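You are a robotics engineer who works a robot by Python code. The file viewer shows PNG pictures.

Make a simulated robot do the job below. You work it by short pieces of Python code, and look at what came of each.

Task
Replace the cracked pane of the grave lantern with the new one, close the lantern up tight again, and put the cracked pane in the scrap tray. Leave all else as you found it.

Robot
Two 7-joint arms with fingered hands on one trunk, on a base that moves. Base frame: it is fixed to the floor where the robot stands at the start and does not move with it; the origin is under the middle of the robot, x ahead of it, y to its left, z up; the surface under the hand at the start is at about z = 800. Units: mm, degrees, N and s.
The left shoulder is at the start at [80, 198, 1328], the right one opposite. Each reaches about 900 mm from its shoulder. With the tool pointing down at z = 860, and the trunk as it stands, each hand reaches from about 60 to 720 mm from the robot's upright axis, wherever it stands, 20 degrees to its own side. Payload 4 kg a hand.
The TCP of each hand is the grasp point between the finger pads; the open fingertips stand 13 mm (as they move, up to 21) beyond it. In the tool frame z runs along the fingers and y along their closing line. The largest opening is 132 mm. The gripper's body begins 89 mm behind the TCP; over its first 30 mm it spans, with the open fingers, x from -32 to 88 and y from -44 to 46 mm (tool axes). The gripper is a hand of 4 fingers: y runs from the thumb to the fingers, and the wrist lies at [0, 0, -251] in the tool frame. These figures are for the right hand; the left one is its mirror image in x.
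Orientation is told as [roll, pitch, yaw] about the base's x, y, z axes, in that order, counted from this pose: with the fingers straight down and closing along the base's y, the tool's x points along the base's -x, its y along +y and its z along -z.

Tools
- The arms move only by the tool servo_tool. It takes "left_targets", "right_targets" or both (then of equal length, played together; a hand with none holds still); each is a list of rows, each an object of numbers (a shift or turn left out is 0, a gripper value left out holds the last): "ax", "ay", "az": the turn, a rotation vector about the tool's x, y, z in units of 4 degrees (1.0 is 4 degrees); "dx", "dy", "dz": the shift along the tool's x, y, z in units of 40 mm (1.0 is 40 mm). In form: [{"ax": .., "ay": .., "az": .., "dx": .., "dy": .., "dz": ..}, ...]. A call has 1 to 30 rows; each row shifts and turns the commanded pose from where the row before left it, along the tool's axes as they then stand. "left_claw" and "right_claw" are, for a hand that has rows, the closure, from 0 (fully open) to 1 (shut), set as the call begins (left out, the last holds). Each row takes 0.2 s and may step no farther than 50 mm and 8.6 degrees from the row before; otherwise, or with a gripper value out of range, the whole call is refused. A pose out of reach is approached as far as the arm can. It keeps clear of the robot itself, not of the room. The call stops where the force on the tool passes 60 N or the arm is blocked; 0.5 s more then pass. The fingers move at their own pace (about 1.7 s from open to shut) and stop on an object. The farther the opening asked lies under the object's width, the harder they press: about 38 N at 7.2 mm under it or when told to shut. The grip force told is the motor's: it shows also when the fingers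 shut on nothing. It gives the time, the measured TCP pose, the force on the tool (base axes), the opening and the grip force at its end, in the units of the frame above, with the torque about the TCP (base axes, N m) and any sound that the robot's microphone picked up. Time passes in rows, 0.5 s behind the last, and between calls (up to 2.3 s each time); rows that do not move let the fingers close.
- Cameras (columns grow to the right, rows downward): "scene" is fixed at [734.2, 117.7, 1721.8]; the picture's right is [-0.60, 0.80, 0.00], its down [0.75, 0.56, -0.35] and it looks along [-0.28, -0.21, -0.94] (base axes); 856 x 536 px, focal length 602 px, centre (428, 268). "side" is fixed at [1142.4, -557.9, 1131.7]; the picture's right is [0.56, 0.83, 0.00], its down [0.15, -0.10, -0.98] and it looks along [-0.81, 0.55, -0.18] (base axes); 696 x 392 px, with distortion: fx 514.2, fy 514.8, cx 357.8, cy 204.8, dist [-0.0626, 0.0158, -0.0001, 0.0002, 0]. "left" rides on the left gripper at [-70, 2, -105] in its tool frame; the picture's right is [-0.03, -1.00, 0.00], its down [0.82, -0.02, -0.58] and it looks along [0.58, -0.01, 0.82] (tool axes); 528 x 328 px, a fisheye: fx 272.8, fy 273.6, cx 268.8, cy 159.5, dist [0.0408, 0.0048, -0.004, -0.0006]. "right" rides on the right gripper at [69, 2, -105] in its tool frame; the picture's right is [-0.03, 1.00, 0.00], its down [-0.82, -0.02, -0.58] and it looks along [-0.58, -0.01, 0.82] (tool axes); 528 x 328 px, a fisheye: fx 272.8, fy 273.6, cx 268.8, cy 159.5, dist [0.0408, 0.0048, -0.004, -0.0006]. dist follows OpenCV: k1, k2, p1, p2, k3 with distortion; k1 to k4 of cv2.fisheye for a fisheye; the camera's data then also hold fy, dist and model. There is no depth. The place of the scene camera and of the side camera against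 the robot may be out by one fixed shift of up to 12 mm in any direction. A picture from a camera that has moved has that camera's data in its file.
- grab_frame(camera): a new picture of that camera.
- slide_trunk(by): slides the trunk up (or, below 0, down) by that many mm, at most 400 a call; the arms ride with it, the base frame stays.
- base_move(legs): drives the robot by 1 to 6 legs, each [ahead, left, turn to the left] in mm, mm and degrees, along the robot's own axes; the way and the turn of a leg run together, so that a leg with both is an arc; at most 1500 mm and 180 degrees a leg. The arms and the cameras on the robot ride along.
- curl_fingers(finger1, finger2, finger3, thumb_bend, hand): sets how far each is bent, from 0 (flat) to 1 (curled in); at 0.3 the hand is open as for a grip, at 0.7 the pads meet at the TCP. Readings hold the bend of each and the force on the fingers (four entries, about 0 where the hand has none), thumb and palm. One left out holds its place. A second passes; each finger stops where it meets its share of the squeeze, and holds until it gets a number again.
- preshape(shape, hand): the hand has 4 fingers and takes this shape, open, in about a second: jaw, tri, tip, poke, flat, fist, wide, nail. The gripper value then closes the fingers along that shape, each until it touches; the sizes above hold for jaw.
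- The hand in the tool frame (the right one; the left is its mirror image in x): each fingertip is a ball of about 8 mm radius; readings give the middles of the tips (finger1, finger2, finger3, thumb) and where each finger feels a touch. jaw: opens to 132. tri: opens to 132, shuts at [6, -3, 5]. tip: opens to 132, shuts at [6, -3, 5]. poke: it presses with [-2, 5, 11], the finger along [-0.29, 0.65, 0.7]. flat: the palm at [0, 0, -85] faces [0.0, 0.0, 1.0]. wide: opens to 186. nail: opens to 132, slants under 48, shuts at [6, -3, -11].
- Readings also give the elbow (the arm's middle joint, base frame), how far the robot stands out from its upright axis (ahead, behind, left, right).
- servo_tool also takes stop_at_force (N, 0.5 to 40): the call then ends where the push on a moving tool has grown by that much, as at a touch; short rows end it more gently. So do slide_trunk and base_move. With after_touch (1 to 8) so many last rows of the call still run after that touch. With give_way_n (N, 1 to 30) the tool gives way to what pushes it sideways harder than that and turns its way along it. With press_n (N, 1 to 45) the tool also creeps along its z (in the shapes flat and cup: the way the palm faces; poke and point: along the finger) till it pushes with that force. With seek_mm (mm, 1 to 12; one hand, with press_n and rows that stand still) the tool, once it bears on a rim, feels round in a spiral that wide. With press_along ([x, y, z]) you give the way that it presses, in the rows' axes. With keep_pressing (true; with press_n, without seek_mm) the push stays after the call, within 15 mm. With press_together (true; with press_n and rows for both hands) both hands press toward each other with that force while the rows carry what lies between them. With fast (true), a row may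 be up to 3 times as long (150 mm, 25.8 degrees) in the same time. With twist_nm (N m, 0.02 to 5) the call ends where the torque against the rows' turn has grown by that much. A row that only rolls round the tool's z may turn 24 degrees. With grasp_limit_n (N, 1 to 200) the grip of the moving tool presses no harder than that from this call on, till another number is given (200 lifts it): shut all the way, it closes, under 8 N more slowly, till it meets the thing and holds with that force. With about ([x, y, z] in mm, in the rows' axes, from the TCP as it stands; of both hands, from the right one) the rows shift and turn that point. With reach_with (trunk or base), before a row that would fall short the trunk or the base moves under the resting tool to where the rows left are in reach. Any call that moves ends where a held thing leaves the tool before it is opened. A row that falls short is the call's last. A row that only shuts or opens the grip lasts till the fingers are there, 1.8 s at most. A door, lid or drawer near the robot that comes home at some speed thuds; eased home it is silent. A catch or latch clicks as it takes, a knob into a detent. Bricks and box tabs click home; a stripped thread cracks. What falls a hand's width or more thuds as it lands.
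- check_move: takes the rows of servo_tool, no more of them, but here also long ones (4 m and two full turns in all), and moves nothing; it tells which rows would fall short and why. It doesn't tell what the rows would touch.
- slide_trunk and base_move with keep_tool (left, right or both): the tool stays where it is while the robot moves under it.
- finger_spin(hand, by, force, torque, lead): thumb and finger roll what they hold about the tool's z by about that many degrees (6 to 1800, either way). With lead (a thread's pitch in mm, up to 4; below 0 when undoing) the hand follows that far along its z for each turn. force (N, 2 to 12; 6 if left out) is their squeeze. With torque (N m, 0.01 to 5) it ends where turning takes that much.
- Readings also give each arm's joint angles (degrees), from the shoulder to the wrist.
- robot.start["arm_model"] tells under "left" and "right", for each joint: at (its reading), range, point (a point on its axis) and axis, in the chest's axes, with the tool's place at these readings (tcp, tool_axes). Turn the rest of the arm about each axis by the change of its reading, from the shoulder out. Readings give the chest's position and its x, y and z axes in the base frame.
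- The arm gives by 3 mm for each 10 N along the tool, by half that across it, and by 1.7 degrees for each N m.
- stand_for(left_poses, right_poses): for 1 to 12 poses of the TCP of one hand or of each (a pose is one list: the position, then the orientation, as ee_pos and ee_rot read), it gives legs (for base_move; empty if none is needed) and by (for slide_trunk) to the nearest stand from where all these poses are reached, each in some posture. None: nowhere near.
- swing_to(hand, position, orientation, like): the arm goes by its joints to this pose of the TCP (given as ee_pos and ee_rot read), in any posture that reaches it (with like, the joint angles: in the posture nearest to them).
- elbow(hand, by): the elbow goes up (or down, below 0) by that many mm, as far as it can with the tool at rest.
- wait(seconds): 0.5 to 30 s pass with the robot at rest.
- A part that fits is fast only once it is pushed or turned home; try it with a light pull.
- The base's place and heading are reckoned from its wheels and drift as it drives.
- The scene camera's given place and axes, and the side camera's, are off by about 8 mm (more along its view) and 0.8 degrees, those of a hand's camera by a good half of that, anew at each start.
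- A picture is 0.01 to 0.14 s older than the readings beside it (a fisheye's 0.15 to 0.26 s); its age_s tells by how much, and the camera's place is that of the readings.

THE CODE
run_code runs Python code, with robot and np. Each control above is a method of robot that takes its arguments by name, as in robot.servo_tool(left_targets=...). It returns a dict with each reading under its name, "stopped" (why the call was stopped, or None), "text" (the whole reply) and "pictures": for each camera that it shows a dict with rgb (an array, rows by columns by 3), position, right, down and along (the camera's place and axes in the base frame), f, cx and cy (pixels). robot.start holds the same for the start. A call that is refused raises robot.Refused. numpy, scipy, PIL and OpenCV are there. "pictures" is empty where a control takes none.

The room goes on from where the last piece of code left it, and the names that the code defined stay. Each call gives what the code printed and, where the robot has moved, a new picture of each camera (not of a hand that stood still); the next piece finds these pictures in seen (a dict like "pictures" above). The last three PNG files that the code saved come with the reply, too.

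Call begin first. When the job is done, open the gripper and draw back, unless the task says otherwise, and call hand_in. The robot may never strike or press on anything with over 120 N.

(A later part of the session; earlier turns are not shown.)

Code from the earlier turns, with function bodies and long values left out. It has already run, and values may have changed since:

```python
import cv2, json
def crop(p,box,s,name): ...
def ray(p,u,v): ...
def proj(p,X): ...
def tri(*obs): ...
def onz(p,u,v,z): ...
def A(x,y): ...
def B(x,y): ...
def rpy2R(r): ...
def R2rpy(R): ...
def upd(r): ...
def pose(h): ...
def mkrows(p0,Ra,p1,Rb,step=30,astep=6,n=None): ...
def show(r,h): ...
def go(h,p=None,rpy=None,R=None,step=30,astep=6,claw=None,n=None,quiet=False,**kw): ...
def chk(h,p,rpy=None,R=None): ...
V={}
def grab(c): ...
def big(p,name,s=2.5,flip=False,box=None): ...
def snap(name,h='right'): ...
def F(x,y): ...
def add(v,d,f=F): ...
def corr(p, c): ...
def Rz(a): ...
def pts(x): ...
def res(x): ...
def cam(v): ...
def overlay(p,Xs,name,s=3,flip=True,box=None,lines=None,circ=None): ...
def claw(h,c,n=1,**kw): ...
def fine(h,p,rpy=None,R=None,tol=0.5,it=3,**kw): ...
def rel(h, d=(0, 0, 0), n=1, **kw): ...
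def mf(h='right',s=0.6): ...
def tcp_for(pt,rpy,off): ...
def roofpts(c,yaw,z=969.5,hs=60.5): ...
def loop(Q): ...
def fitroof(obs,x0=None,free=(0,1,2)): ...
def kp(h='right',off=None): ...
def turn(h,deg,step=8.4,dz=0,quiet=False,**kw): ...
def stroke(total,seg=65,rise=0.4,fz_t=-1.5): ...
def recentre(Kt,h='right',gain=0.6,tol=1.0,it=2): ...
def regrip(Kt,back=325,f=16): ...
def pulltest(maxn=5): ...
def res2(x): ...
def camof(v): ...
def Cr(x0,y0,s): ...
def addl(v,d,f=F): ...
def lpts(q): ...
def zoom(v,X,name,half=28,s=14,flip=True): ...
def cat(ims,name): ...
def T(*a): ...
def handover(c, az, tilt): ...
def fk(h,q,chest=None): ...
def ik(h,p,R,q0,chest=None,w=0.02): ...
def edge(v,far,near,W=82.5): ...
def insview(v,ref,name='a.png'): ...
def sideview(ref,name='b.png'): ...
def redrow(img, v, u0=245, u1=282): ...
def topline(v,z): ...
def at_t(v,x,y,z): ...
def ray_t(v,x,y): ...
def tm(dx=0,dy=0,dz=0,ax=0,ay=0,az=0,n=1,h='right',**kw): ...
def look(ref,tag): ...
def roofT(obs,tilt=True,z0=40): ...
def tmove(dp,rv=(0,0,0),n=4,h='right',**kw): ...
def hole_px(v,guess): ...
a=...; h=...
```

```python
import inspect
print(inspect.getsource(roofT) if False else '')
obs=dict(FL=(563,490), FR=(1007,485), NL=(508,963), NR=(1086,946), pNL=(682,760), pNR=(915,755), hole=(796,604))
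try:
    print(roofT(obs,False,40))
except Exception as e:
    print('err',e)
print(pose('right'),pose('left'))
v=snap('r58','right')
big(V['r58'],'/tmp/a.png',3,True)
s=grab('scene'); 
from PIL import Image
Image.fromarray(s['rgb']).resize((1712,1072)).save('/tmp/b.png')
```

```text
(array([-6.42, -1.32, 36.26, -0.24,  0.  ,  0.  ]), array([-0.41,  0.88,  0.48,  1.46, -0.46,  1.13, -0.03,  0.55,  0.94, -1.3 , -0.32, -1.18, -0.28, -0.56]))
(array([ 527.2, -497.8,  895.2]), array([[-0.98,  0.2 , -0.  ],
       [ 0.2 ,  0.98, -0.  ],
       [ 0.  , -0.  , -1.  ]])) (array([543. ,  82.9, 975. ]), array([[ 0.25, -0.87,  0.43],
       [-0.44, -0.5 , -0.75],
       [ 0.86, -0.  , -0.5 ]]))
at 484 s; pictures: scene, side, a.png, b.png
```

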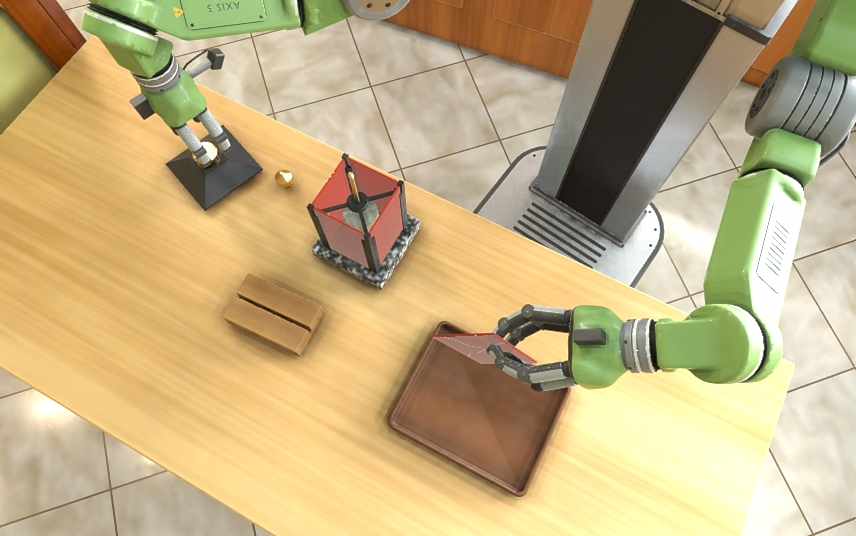

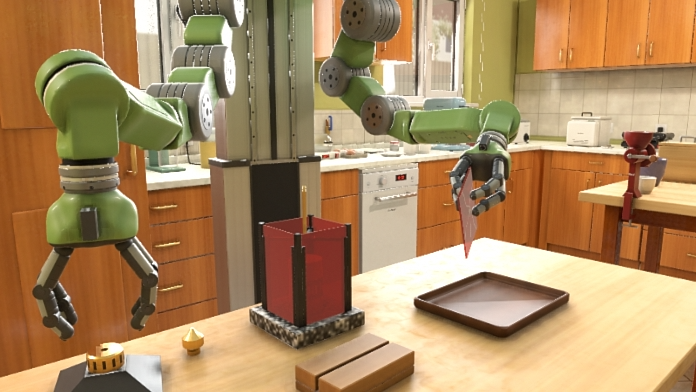

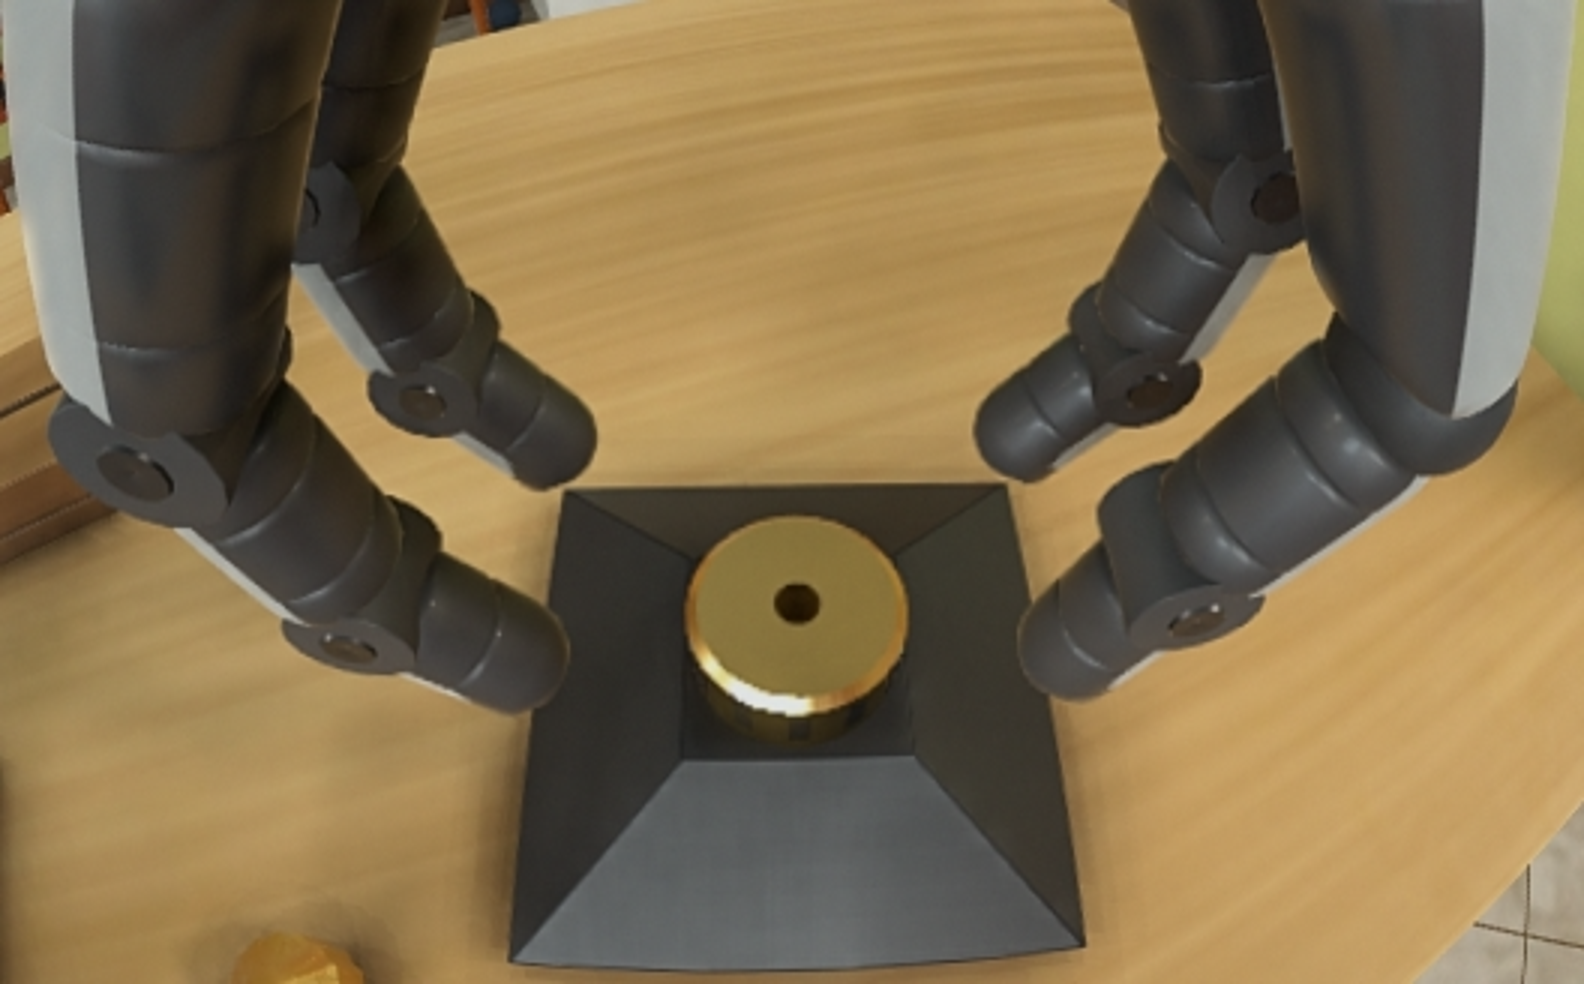

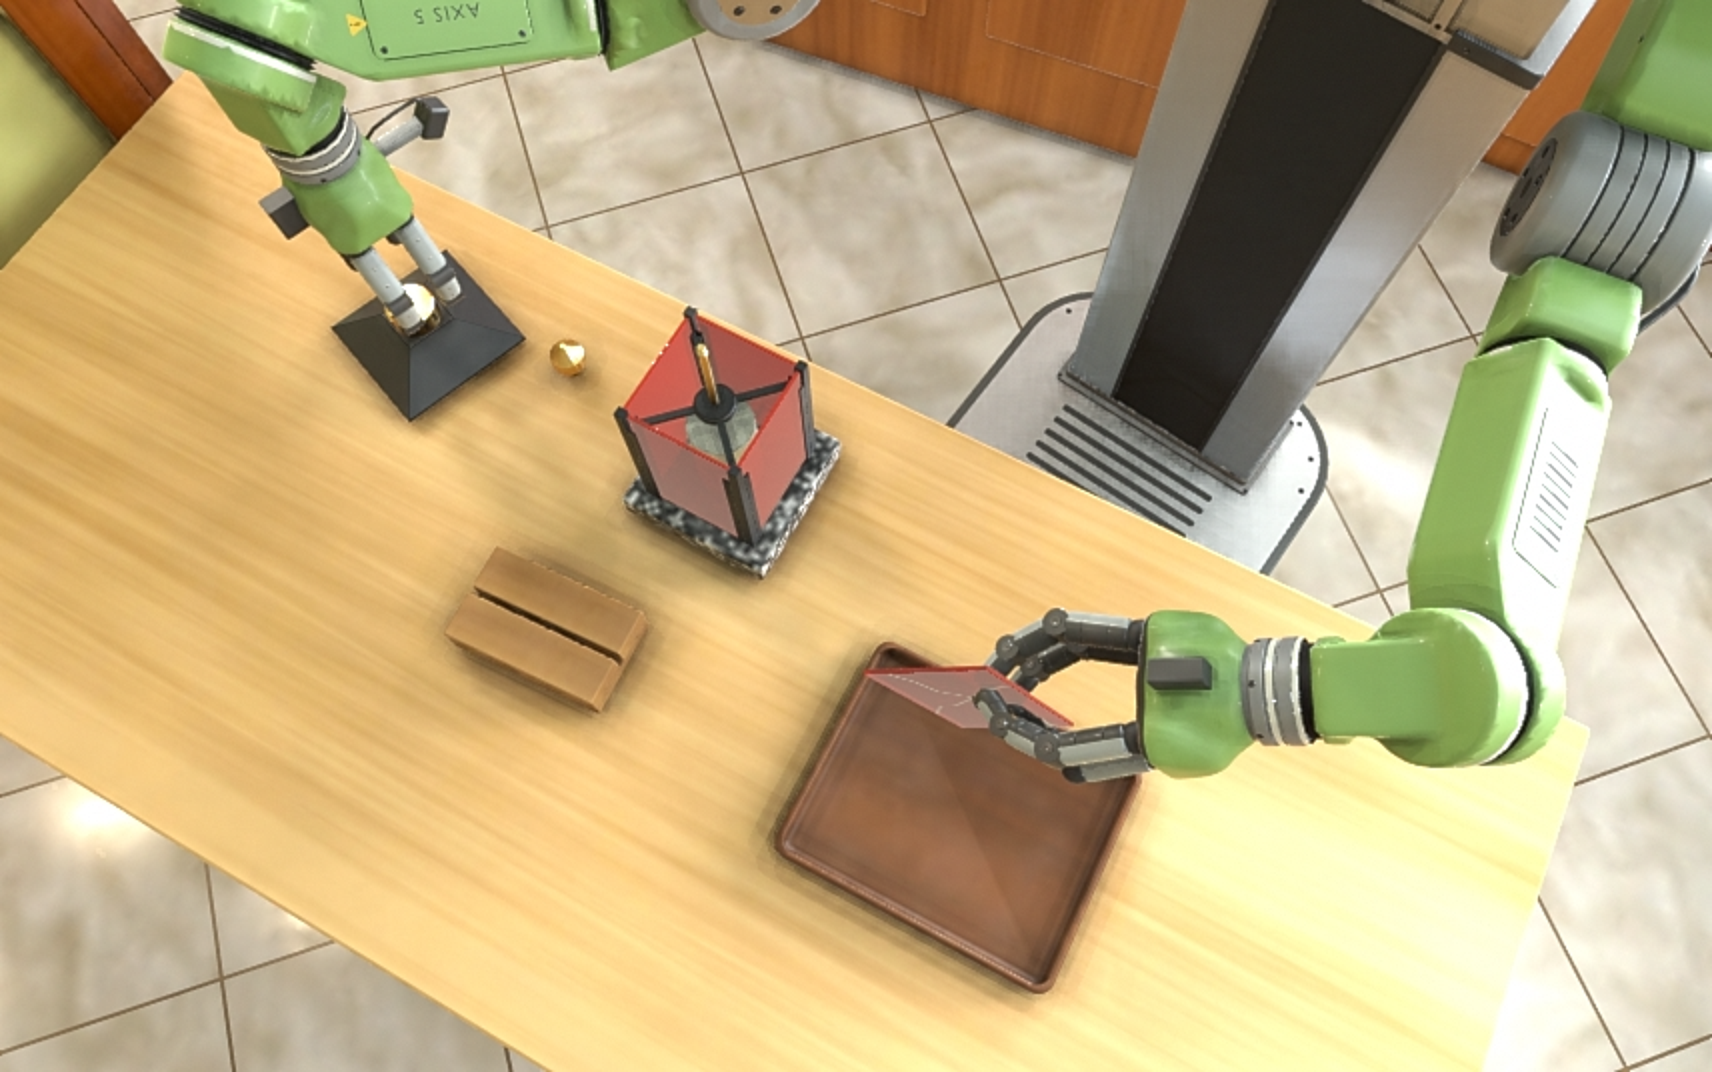

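```python
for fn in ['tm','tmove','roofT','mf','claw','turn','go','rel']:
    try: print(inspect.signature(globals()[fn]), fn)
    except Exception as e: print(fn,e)
r=tm(-6.42,-1.32,20,0,0,-0.24,n=4)
print(pose('right')[0])
r=tm(0,0,20.5,0,0,0,n=5)
print(pose('right')[0], mf('right'))
snap('r59','right'); big(V['r59'],'/tmp/a.png',3,True)
```

```text
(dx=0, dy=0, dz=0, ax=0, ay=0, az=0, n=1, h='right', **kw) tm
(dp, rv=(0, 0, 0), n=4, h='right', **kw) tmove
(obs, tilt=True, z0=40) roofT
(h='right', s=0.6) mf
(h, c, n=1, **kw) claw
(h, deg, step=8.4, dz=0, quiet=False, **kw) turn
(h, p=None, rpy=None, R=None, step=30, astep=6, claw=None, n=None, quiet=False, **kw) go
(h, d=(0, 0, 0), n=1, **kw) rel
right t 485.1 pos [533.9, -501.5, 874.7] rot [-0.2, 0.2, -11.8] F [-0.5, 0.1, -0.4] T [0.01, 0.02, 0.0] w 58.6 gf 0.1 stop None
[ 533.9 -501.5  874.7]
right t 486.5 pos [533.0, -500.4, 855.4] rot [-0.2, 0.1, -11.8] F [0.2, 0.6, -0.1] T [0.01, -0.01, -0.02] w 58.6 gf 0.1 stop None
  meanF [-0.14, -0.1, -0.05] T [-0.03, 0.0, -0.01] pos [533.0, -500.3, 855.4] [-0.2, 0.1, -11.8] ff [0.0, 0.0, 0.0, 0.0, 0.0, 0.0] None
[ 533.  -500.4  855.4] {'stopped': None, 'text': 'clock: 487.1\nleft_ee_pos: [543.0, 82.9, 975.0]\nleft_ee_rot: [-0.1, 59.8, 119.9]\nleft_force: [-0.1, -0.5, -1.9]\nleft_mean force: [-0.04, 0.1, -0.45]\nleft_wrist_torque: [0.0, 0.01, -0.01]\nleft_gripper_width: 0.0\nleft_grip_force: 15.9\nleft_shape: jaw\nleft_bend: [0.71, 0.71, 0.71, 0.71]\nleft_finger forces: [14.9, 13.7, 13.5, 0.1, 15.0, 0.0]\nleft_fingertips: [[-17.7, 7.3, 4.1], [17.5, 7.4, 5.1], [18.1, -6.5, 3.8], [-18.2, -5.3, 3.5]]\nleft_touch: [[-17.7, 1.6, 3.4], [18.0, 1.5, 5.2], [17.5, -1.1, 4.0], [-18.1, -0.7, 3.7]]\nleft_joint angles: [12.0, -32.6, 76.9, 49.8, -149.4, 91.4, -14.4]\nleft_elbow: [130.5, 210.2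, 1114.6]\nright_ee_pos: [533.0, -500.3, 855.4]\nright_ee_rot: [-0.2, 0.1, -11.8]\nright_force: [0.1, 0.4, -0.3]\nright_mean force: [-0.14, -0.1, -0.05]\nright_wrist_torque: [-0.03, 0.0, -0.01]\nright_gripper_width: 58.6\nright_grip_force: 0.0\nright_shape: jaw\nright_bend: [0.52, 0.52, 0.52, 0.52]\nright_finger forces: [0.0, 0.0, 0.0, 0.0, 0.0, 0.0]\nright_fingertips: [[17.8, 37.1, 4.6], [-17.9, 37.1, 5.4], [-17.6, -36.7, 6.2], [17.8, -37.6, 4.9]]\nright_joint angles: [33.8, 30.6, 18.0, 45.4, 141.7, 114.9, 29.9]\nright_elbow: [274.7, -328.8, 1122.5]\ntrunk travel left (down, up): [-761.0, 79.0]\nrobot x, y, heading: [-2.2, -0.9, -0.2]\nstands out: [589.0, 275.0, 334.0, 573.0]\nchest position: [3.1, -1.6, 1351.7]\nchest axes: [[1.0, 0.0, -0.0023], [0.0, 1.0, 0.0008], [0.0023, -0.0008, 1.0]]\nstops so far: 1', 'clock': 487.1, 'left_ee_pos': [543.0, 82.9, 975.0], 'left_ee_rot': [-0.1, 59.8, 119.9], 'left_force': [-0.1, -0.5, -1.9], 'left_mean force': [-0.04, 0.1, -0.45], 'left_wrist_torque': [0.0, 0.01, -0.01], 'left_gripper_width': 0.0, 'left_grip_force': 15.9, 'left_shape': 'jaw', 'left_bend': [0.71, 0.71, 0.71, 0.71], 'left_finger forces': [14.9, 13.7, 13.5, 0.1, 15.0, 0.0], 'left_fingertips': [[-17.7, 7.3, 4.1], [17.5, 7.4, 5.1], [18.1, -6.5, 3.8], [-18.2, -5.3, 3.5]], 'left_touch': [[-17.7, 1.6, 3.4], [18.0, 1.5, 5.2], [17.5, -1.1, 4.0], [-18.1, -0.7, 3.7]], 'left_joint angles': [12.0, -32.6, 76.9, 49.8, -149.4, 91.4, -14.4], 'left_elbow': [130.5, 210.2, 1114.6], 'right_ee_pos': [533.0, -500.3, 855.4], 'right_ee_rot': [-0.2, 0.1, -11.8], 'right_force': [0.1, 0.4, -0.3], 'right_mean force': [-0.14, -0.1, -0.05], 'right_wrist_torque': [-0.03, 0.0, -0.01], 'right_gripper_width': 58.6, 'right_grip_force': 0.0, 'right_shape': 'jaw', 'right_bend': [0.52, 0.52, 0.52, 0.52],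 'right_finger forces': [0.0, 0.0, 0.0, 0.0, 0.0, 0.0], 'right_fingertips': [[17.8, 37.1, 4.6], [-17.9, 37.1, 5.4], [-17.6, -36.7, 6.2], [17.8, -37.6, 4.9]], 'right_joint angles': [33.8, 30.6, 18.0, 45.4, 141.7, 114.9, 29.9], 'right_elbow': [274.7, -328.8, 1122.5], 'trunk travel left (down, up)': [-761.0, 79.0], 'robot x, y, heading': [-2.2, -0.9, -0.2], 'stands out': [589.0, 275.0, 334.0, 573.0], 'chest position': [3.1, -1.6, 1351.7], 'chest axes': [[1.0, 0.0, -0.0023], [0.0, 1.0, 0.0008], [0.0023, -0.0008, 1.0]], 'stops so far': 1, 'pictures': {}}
at 488 s; pictures: scene, right, side, a.png
```

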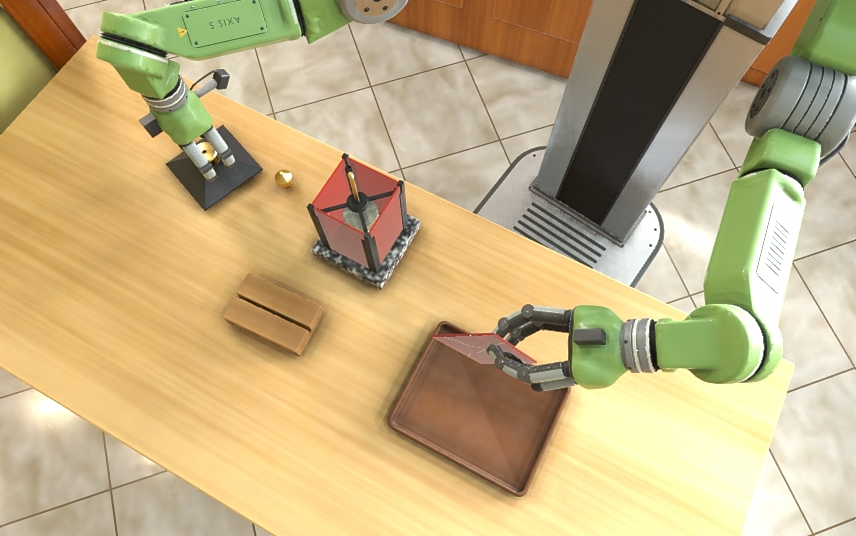

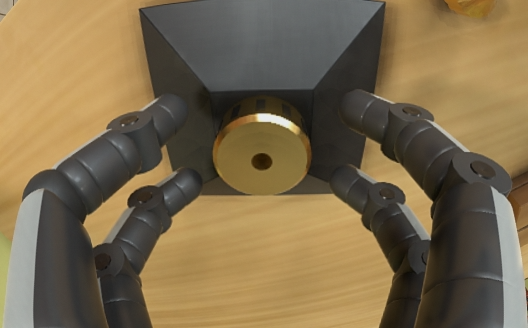

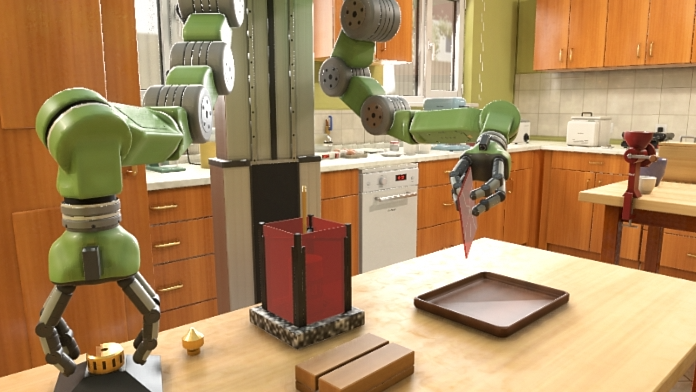

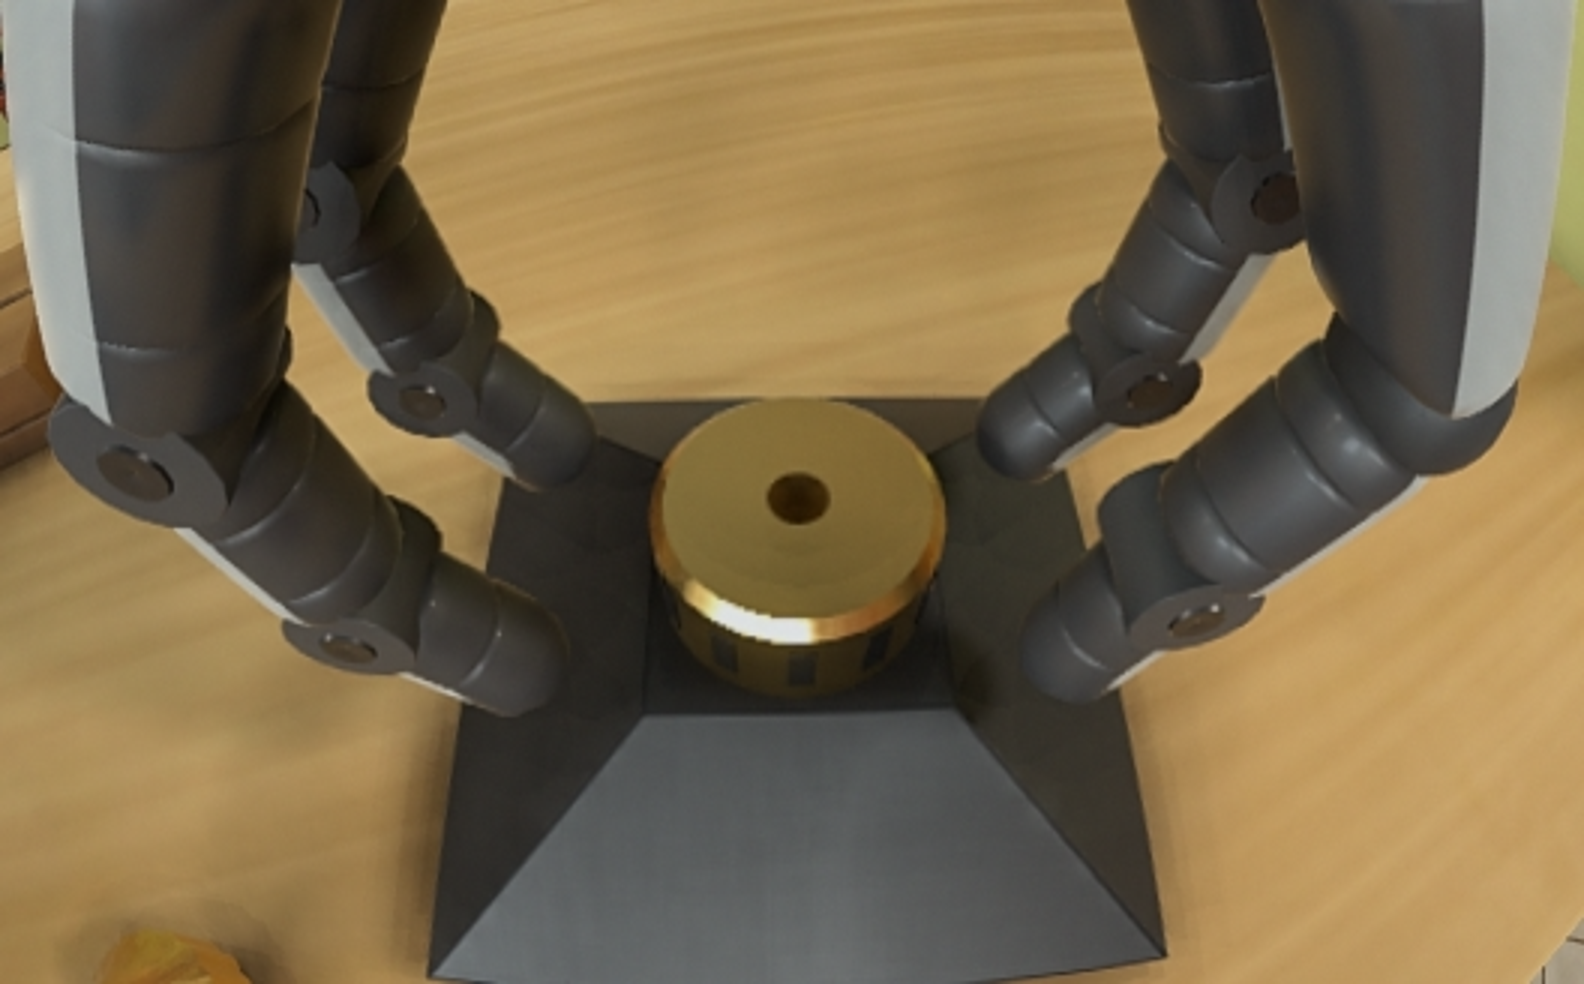

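```python
obs=dict(NL=(428,976), NR=(1167,956), pNL=(642,715), pNR=(956,709), hole=(798,498))
print(roofT(obs,False,-4))
print(roofT(obs,True,-4))
crop(V['side'] if False else grab('side'),(30,300,190,392),6,'/tmp/b.png')
```

```text
(array([-0.68, -0.47, -5.19, -0.19,  0.  ,  0.  ]), array([ 0.48,  1.1 , -0.75,  0.93,  0.29, -0.85, -0.13, -0.63,  0.01, -0.23]))
(array([-1.96, -0.6 , -3.3 , -0.26, -0.22,  1.9 ]), array([ 0.75,  0.67, -0.73,  0.71, -0.3 , -0.5 ,  0.39, -0.34, -0.11, -0.37]))
at 488 s; pictures: b.png
```

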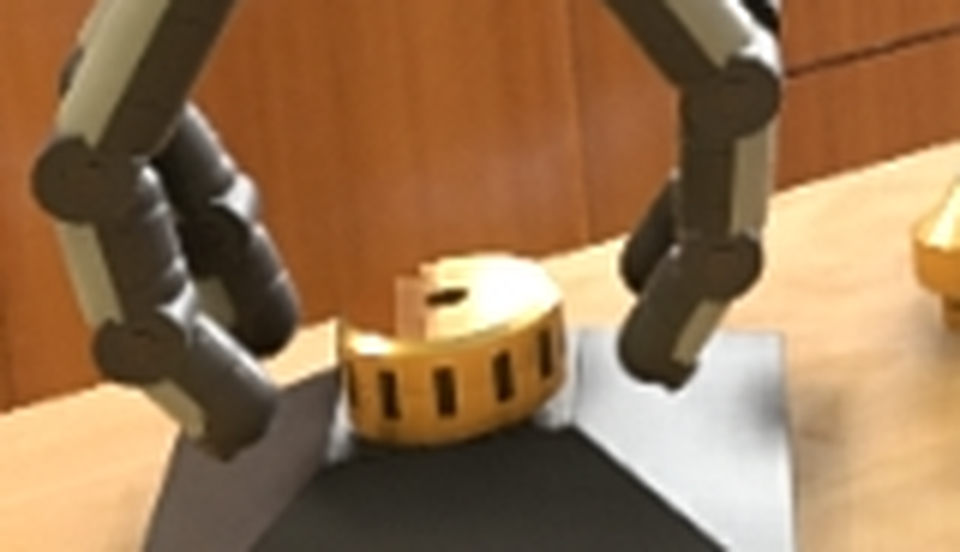

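```python
def fr(r,h='right'):
    print('bend',r[h+'_bend'],'ff',r[h+'_finger forces'],'tips',r[h+'_fingertips'],'touch',r.get(h+'_touch'),'F',r[h+'_force'],'stop',r['stopped'])
for b in [0.60,0.625,0.645]:
    r=robot.curl_fingers(finger1=b,finger2=b,finger3=b,thumb_bend=b,hand='right'); upd(r); fr(r)
snap('r60','right'); big(V['r60'],'/tmp/a.png',3,True)
```

```text
bend [0.6, 0.6, 0.6, 0.6] ff [0.1, 0.1, 0.0, 0.0, 0.1, 0.0] tips [[17.2, 24.4, 5.4], [-17.8, 24.9, 6.0], [-17.9, -25.1, 6.0], [18.4, -25.1, 4.2]] touch None F [1.0, -0.4, 0.7] stop None
bend [0.62, 0.62, 0.62, 0.62] ff [0.1, 0.0, 0.2, 0.0, 0.0, 0.0] tips [[17.5, 21.7, 5.6], [-18.0, 20.9, 6.1], [-18.0, -21.7, 5.9], [17.8, -20.9, 5.6]] touch None F [-0.5, -0.2, -0.7] stop None
bend [0.64, 0.63, 0.64, 0.64] ff [3.5, 4.9, 5.7, 0.0, 3.0, 0.1] tips [[17.8, 18.3, 7.0], [-18.6, 19.4, 5.3], [-18.1, -18.8, 5.5], [18.8, -17.1, 5.0]] touch [[13.2, 14.2, 6.0], [-15.6, 13.6, 6.0], [-15.4, -14.0, 4.6], [13.0, -14.0, 4.8]] F [-0.3, 0.3, 0.1] stop None
at 491 s; pictures: scene, right, side, a.png
```

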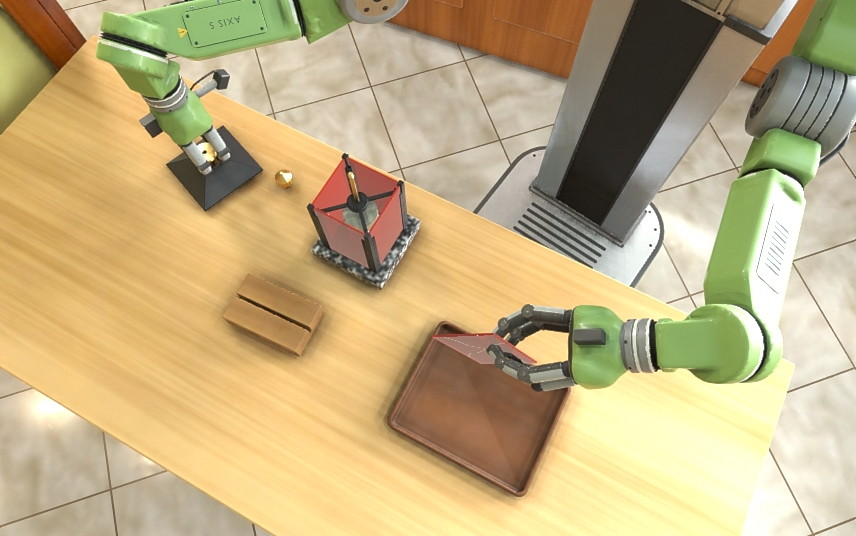

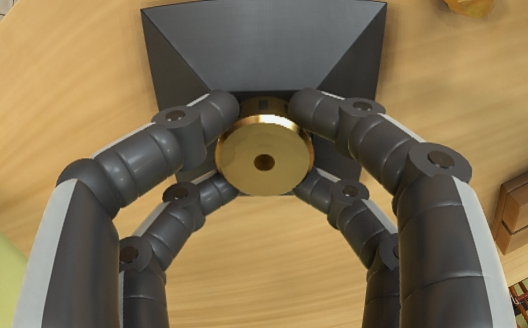

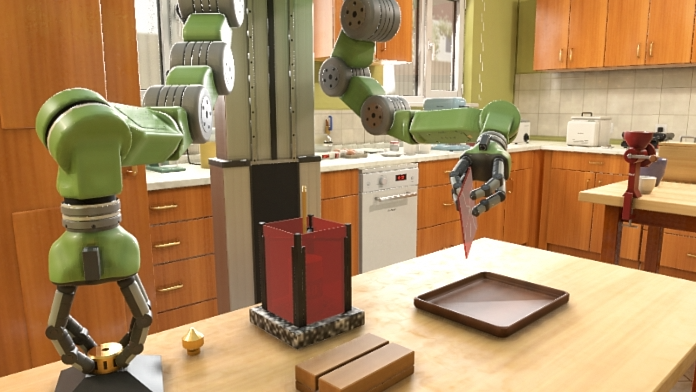

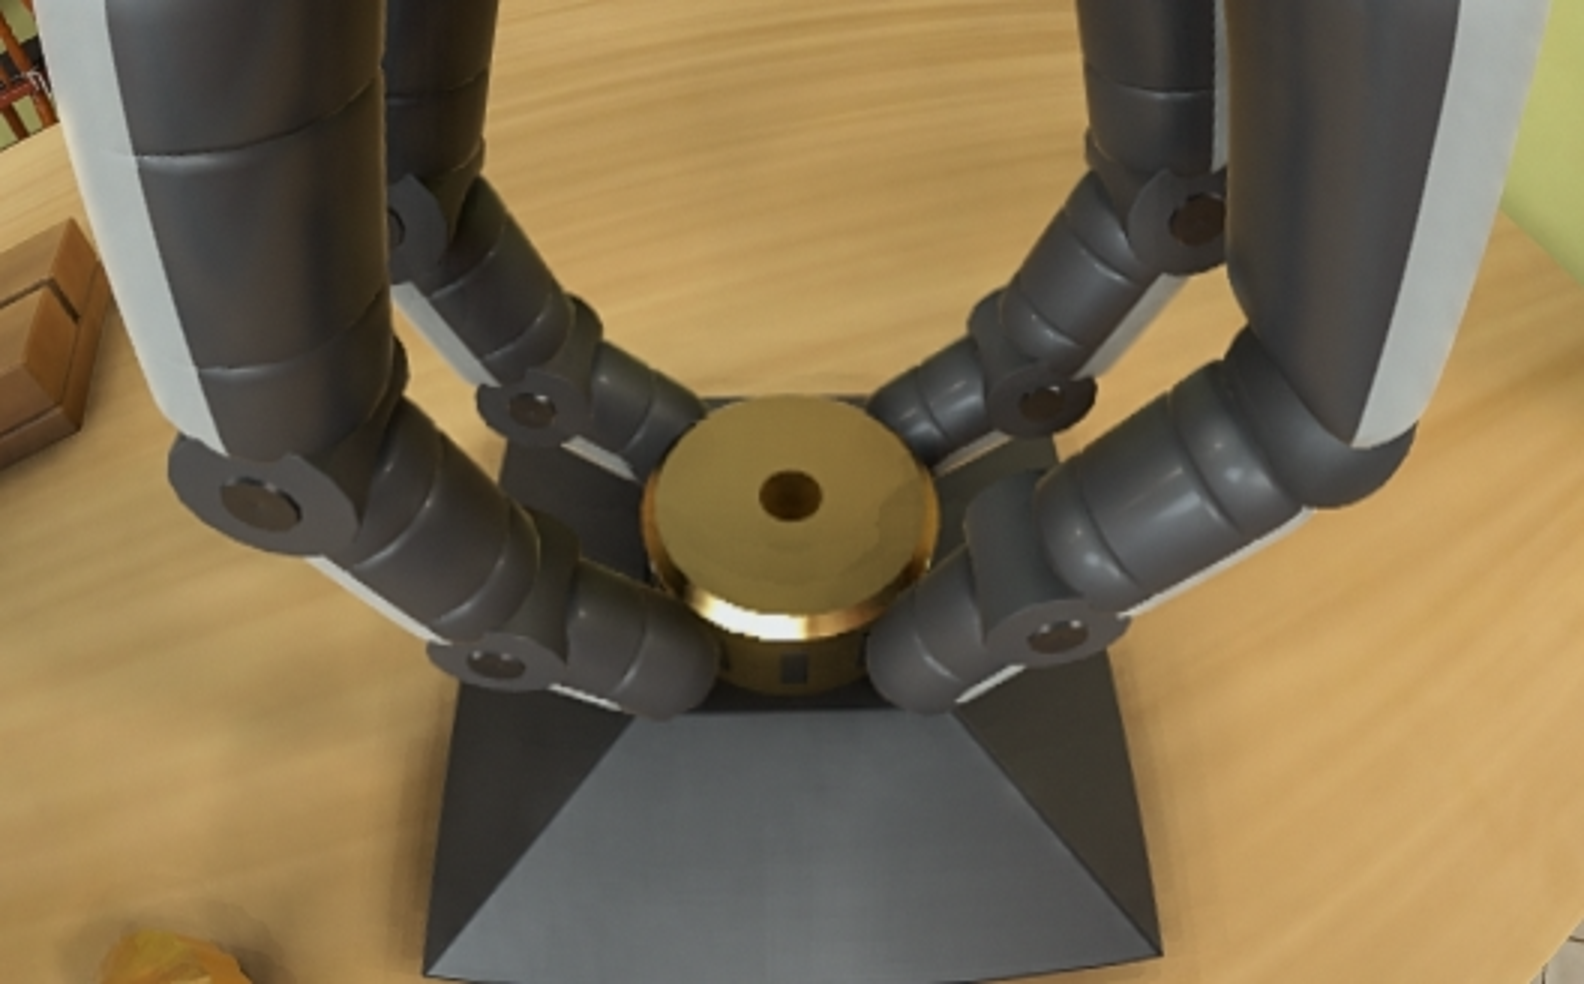

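```python
b=0.655
r=robot.curl_fingers(finger1=b,finger2=b,finger3=b,thumb_bend=b,hand='right'); upd(r); fr(r)
r=rel('right',(0,0,9),n=4); fr(r)
r=robot.wait(seconds=1.0); upd(r); fr(r); print(r['right_mean force'])
snap('r61','right')
r=robot.wait(seconds=5.0); upd(r); fr(r); print(r['right_mean force'])
snap('r62','right')
big(V['r61'],'/tmp/a.png',3,True);big(V['r62'],'/tmp/b.png',3,True)
```

```text
bend [0.65, 0.63, 0.63, 0.64] ff [4.8, 7.3, 7.9, 0.0, 5.8, 0.0] tips [[18.5, 15.8, 4.1], [-18.6, 19.4, 5.3], [-18.7, -18.4, 6.3], [18.3, -16.2, 5.2]] touch [[13.6, 13.6, 3.6], [-15.1, 13.1, 5.4], [-15.6, -13.9, 5.7], [13.2, -13.2, 4.2]] F [-0.1, -1.0, 0.2] stop None
right t 493.4 pos [533.7, -501.5, 864.8] rot [-0.2, 0.1, -11.8] F [-0.6, 0.3, -1.0] T [0.0, -0.01, -0.01] w 17.8 gf 13.1 stop None
bend [0.65, 0.63, 0.63, 0.64] ff [4.8, 7.3, 7.6, 0.0, 5.7, 0.0] tips [[18.5, 15.8, 4.1], [-18.6, 19.4, 5.3], [-18.7, -18.4, 6.3], [18.3, -16.2, 5.2]] touch [[12.9, 14.1, 5.4], [-15.2, 13.9, 6.3], [-16.3, -14.2, 5.7], [13.2, -13.2, 5.3]] F [-0.6, 0.3, -1.0] stop None
bend [0.65, 0.63, 0.63, 0.64] ff [4.8, 7.2, 7.5, 0.1, 5.7, 0.1] tips [[18.5, 15.8, 4.1], [-18.6, 19.4, 5.3], [-18.7, -18.4, 6.3], [18.3, -16.2, 5.2]] touch [[13.0, 14.2, 4.6], [-14.6, 13.2, 6.8], [-16.4, -13.5, 5.7], [13.1, -12.6, 4.9]] F [-0.8, -0.3, -1.2] stop None
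[-0.01, -0.07, -1.52]
bend [0.65, 0.63, 0.63, 0.64] ff [4.8, 7.2, 7.6, 0.0, 5.6, 0.0] tips [[18.5, 15.8, 4.1], [-18.6, 19.4, 5.3], [-18.7, -18.4, 6.3], [18.3, -16.2, 5.2]] touch [[13.5, 15.3, 5.0], [-14.5, 14.1, 5.6], [-16.4, -14.3, 5.9], [13.5, -14.2, 5.0]] F [0.3, -0.7, -1.4] stop None
[-0.01, 0.08, -1.75]
at 500 s; pictures: scene, right, side, a.png, b.png
```

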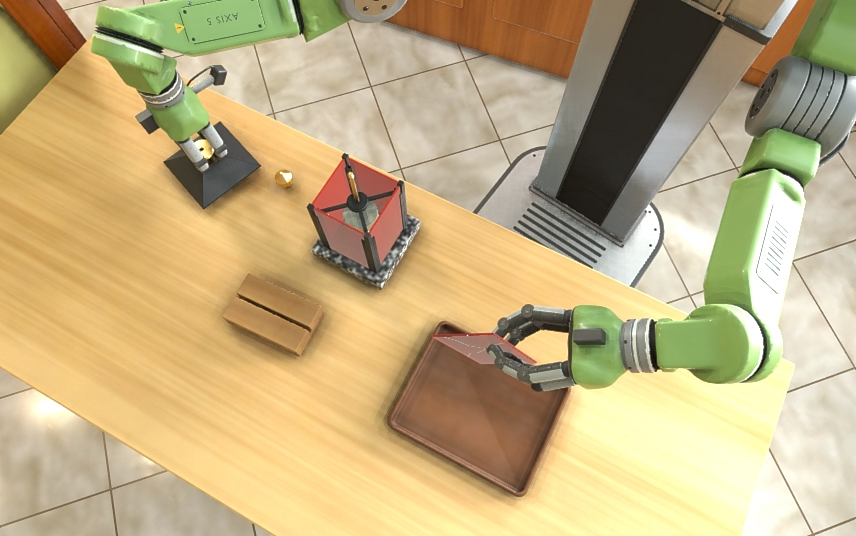

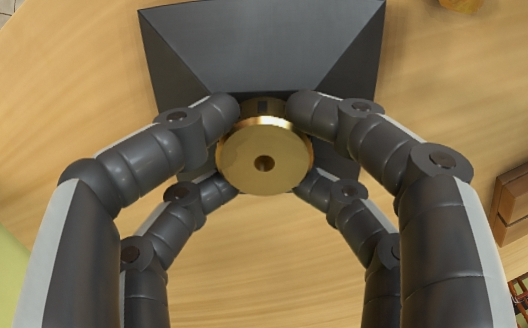

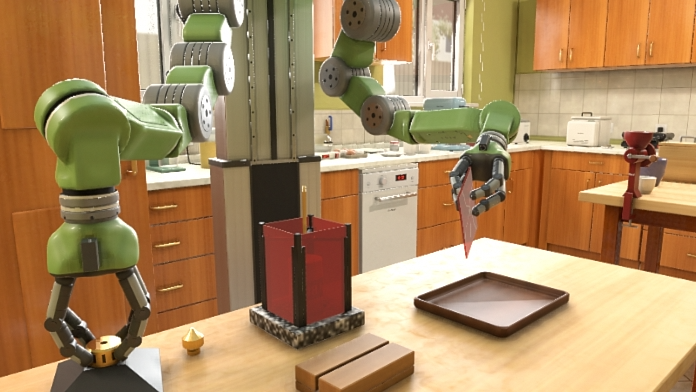

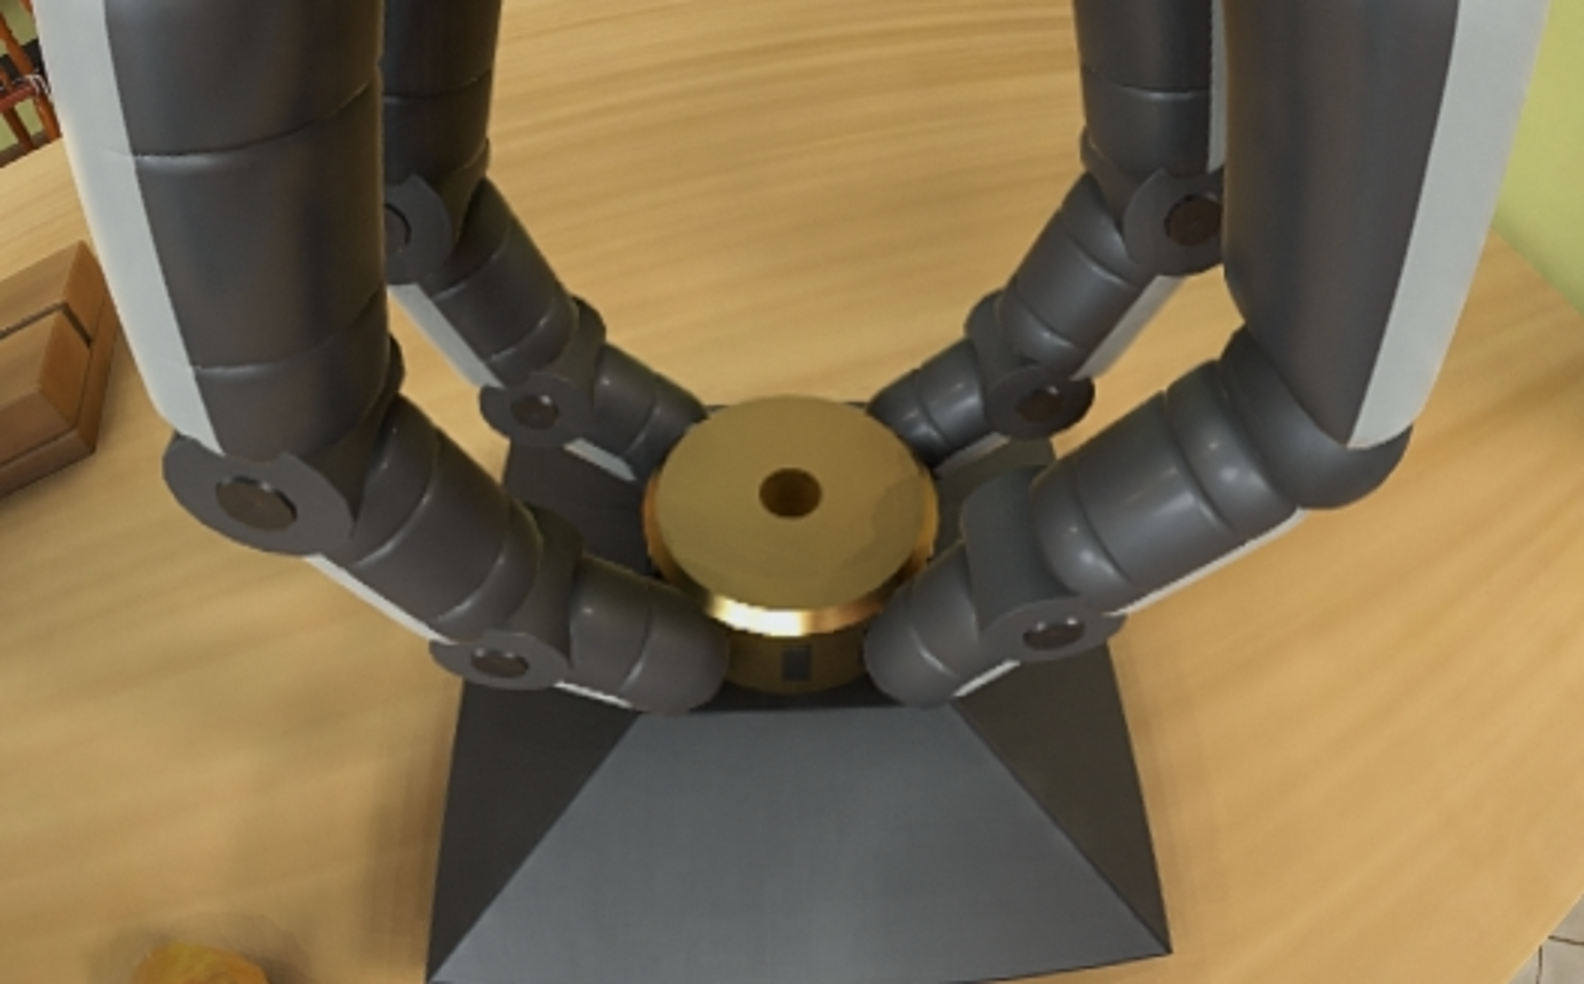

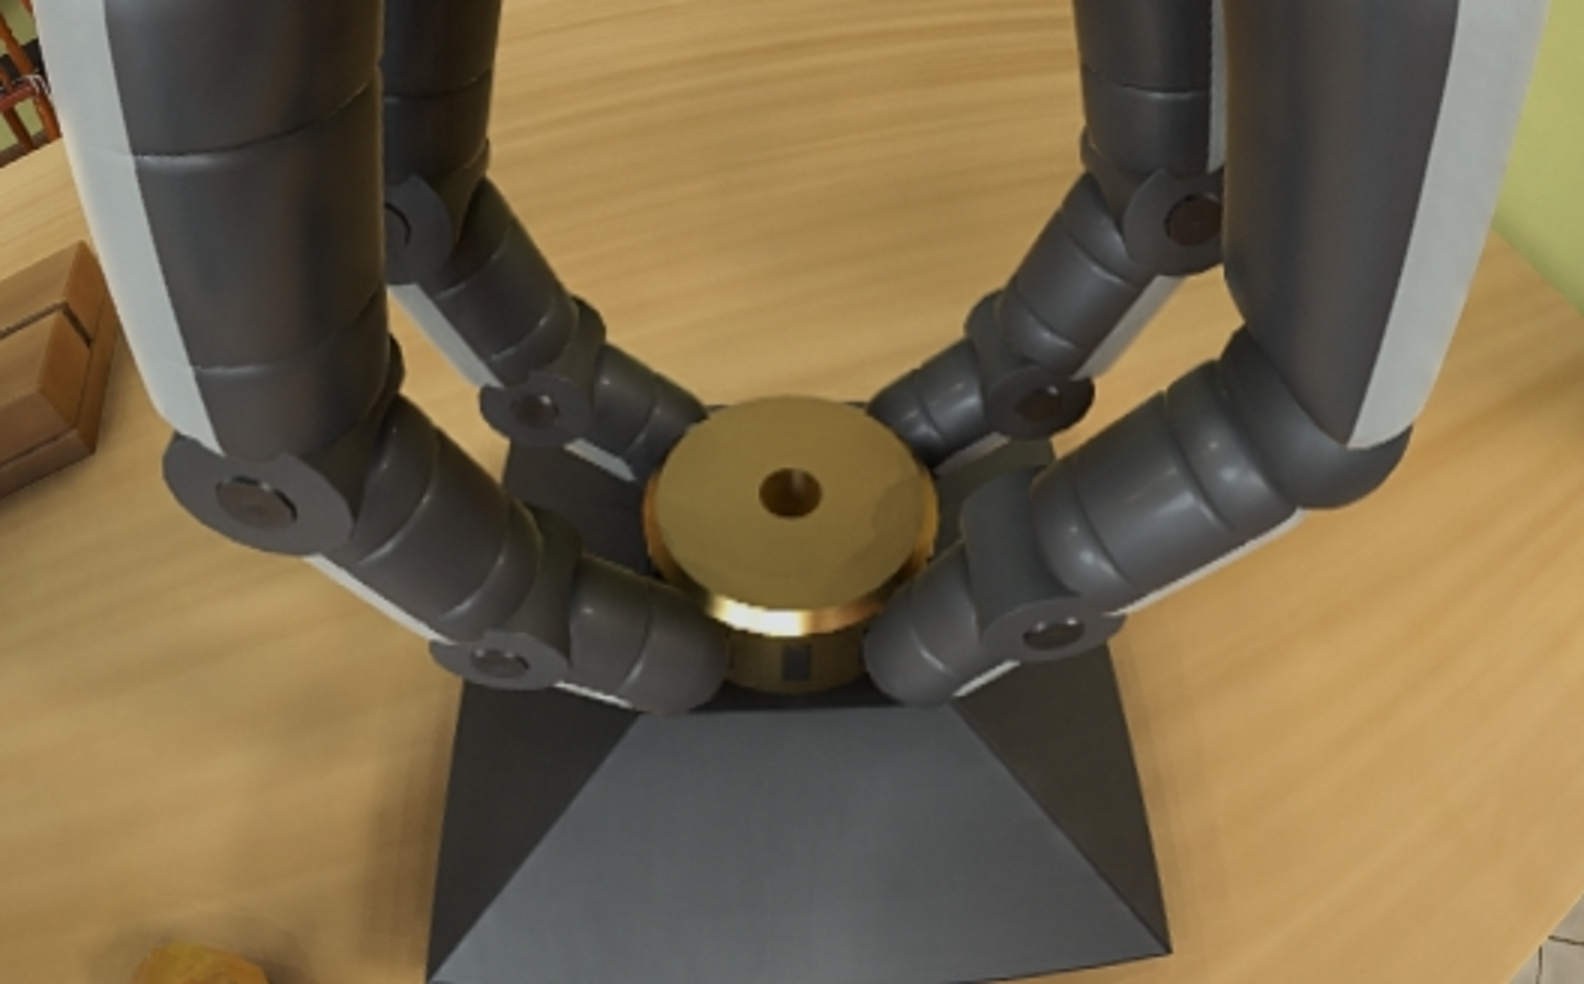

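```python
obs=dict(NL=(428,984), NR=(1171,952), pNL=(640,714), pNR=(957,705), hole=(790,493))
print(roofT(obs,False,-4))
print(roofT(obs,True,-4))
obs0=dict(NL=(423,975), NR=(1163,954), pNL=(634,715), pNR=(954,708), hole=(790,496))
print(roofT(obs0,True,-4))
r=go('right',(525,-480,950),[0,0,-5],step=15); fr(r)
r=robot.slide_trunk(by=70); upd(r); show(r,'right'); show(r,'left'); fr(r)
r=go('right',(500,-400,1100),[0,0,8],step=15); fr(r)
print(r['chest position'], r['left_ee_pos'], r['right_joint angles'])
snap('r63','right'); big(V['r63'],'/tmp/a.png',3,True)
snap('l63','left'); big(V['l63'],'/tmp/b.png',3,True)
```

```text
(array([-0.46,  0.19, -6.49, -1.17,  0.  ,  0.  ]), array([ 1.04,  1.37, -0.92,  1.59,  0.78, -1.45,  0.31, -0.55, -1.07, -0.48]))
(array([-2.03,  0.21, -4.15, -1.09,  0.15,  2.35]), array([ 1.02,  1.11, -1.33,  1.1 ,  0.13, -1.  ,  1.02, -0.21, -0.85, -0.7 ]))
(array([-0.6 ,  0.43, -5.82, -0.43, -0.11, -0.2 ]), array([ 0.67,  0.67, -0.92,  0.73, -0.21, -0.57,  0.91, -0.46, -0.45, -0.18]))
right t 502.0 pos [524.4, -480.3, 950.1] rot [-0.1, -0.2, -4.7] F [-0.5, -0.9, -2.2] T [0.03, 0.01, -0.04] w 17.6 gf 12.3 stop None
bend [0.65, 0.63, 0.63, 0.64] ff [4.8, 7.3, 7.5, 0.0, 5.6, 0.1] tips [[18.5, 15.8, 4.1], [-18.6, 19.4, 5.3], [-18.7, -18.4, 6.3], [18.3, -16.2, 5.2]] touch [[12.8, 14.0, 3.1], [-15.0, 14.4, 6.2], [-15.5, -13.4, 6.2], [13.2, -13.6, 5.1]] F [-0.5, -0.9, -2.2] stop None
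right t 503.3 pos [524.1, -480.2, 1020.7] rot [-0.2, 0.0, -4.8] F [-0.3, -0.7, -1.6] T [0.04, 0.02, 0.03] w 17.6 gf 12.6 stop None
left t 503.3 pos [543.5, 83.1, 1044.3] rot [-0.1, 59.8, 119.9] F [-0.8, -0.1, -0.2] T [0.03, 0.04, 0.05] w 0.1 gf 15.8 stop None
bend [0.66, 0.63, 0.63, 0.64] ff [4.9, 7.3, 7.6, 0.0, 5.6, 0.1] tips [[18.5, 15.8, 4.1], [-18.6, 19.4, 5.3], [-18.7, -18.4, 6.3], [18.3, -16.2, 5.2]] touch [[13.1, 14.7, 4.3], [-15.0, 13.8, 5.7], [-15.9, -13.0, 6.0], [13.2, -13.8, 4.6]] F [-0.3, -0.7, -1.6] stop None
right t 505.3 pos [499.4, -400.0, 1100.4] rot [0.2, 0.0, 8.1] F [-0.5, 0.4, -1.9] T [-0.03, 0.03, -0.01] w 17.3 gf 12.9 stop None
bend [0.66, 0.63, 0.63, 0.64] ff [5.0, 7.5, 7.5, 0.0, 5.7, 0.0] tips [[18.5, 15.8, 4.1], [-18.6, 19.4, 5.3], [-18.7, -18.4, 6.3], [17.9, -16.3, 4.9]] touch [[12.4, 13.6, 4.3], [-14.9, 13.9, 6.2], [-16.5, -14.4, 5.9], [13.4, -14.7, 4.7]] F [-0.5, 0.4, -1.9] stop None
[3.1, -0.4, 1432.9] [541.2, 83.1, 1044.6] [25.9, -0.2, 77.3, 36.7, 117.8, 150.7, -6.3]
at 506 s; pictures: scene, right, left, side, a.png, b.png
```

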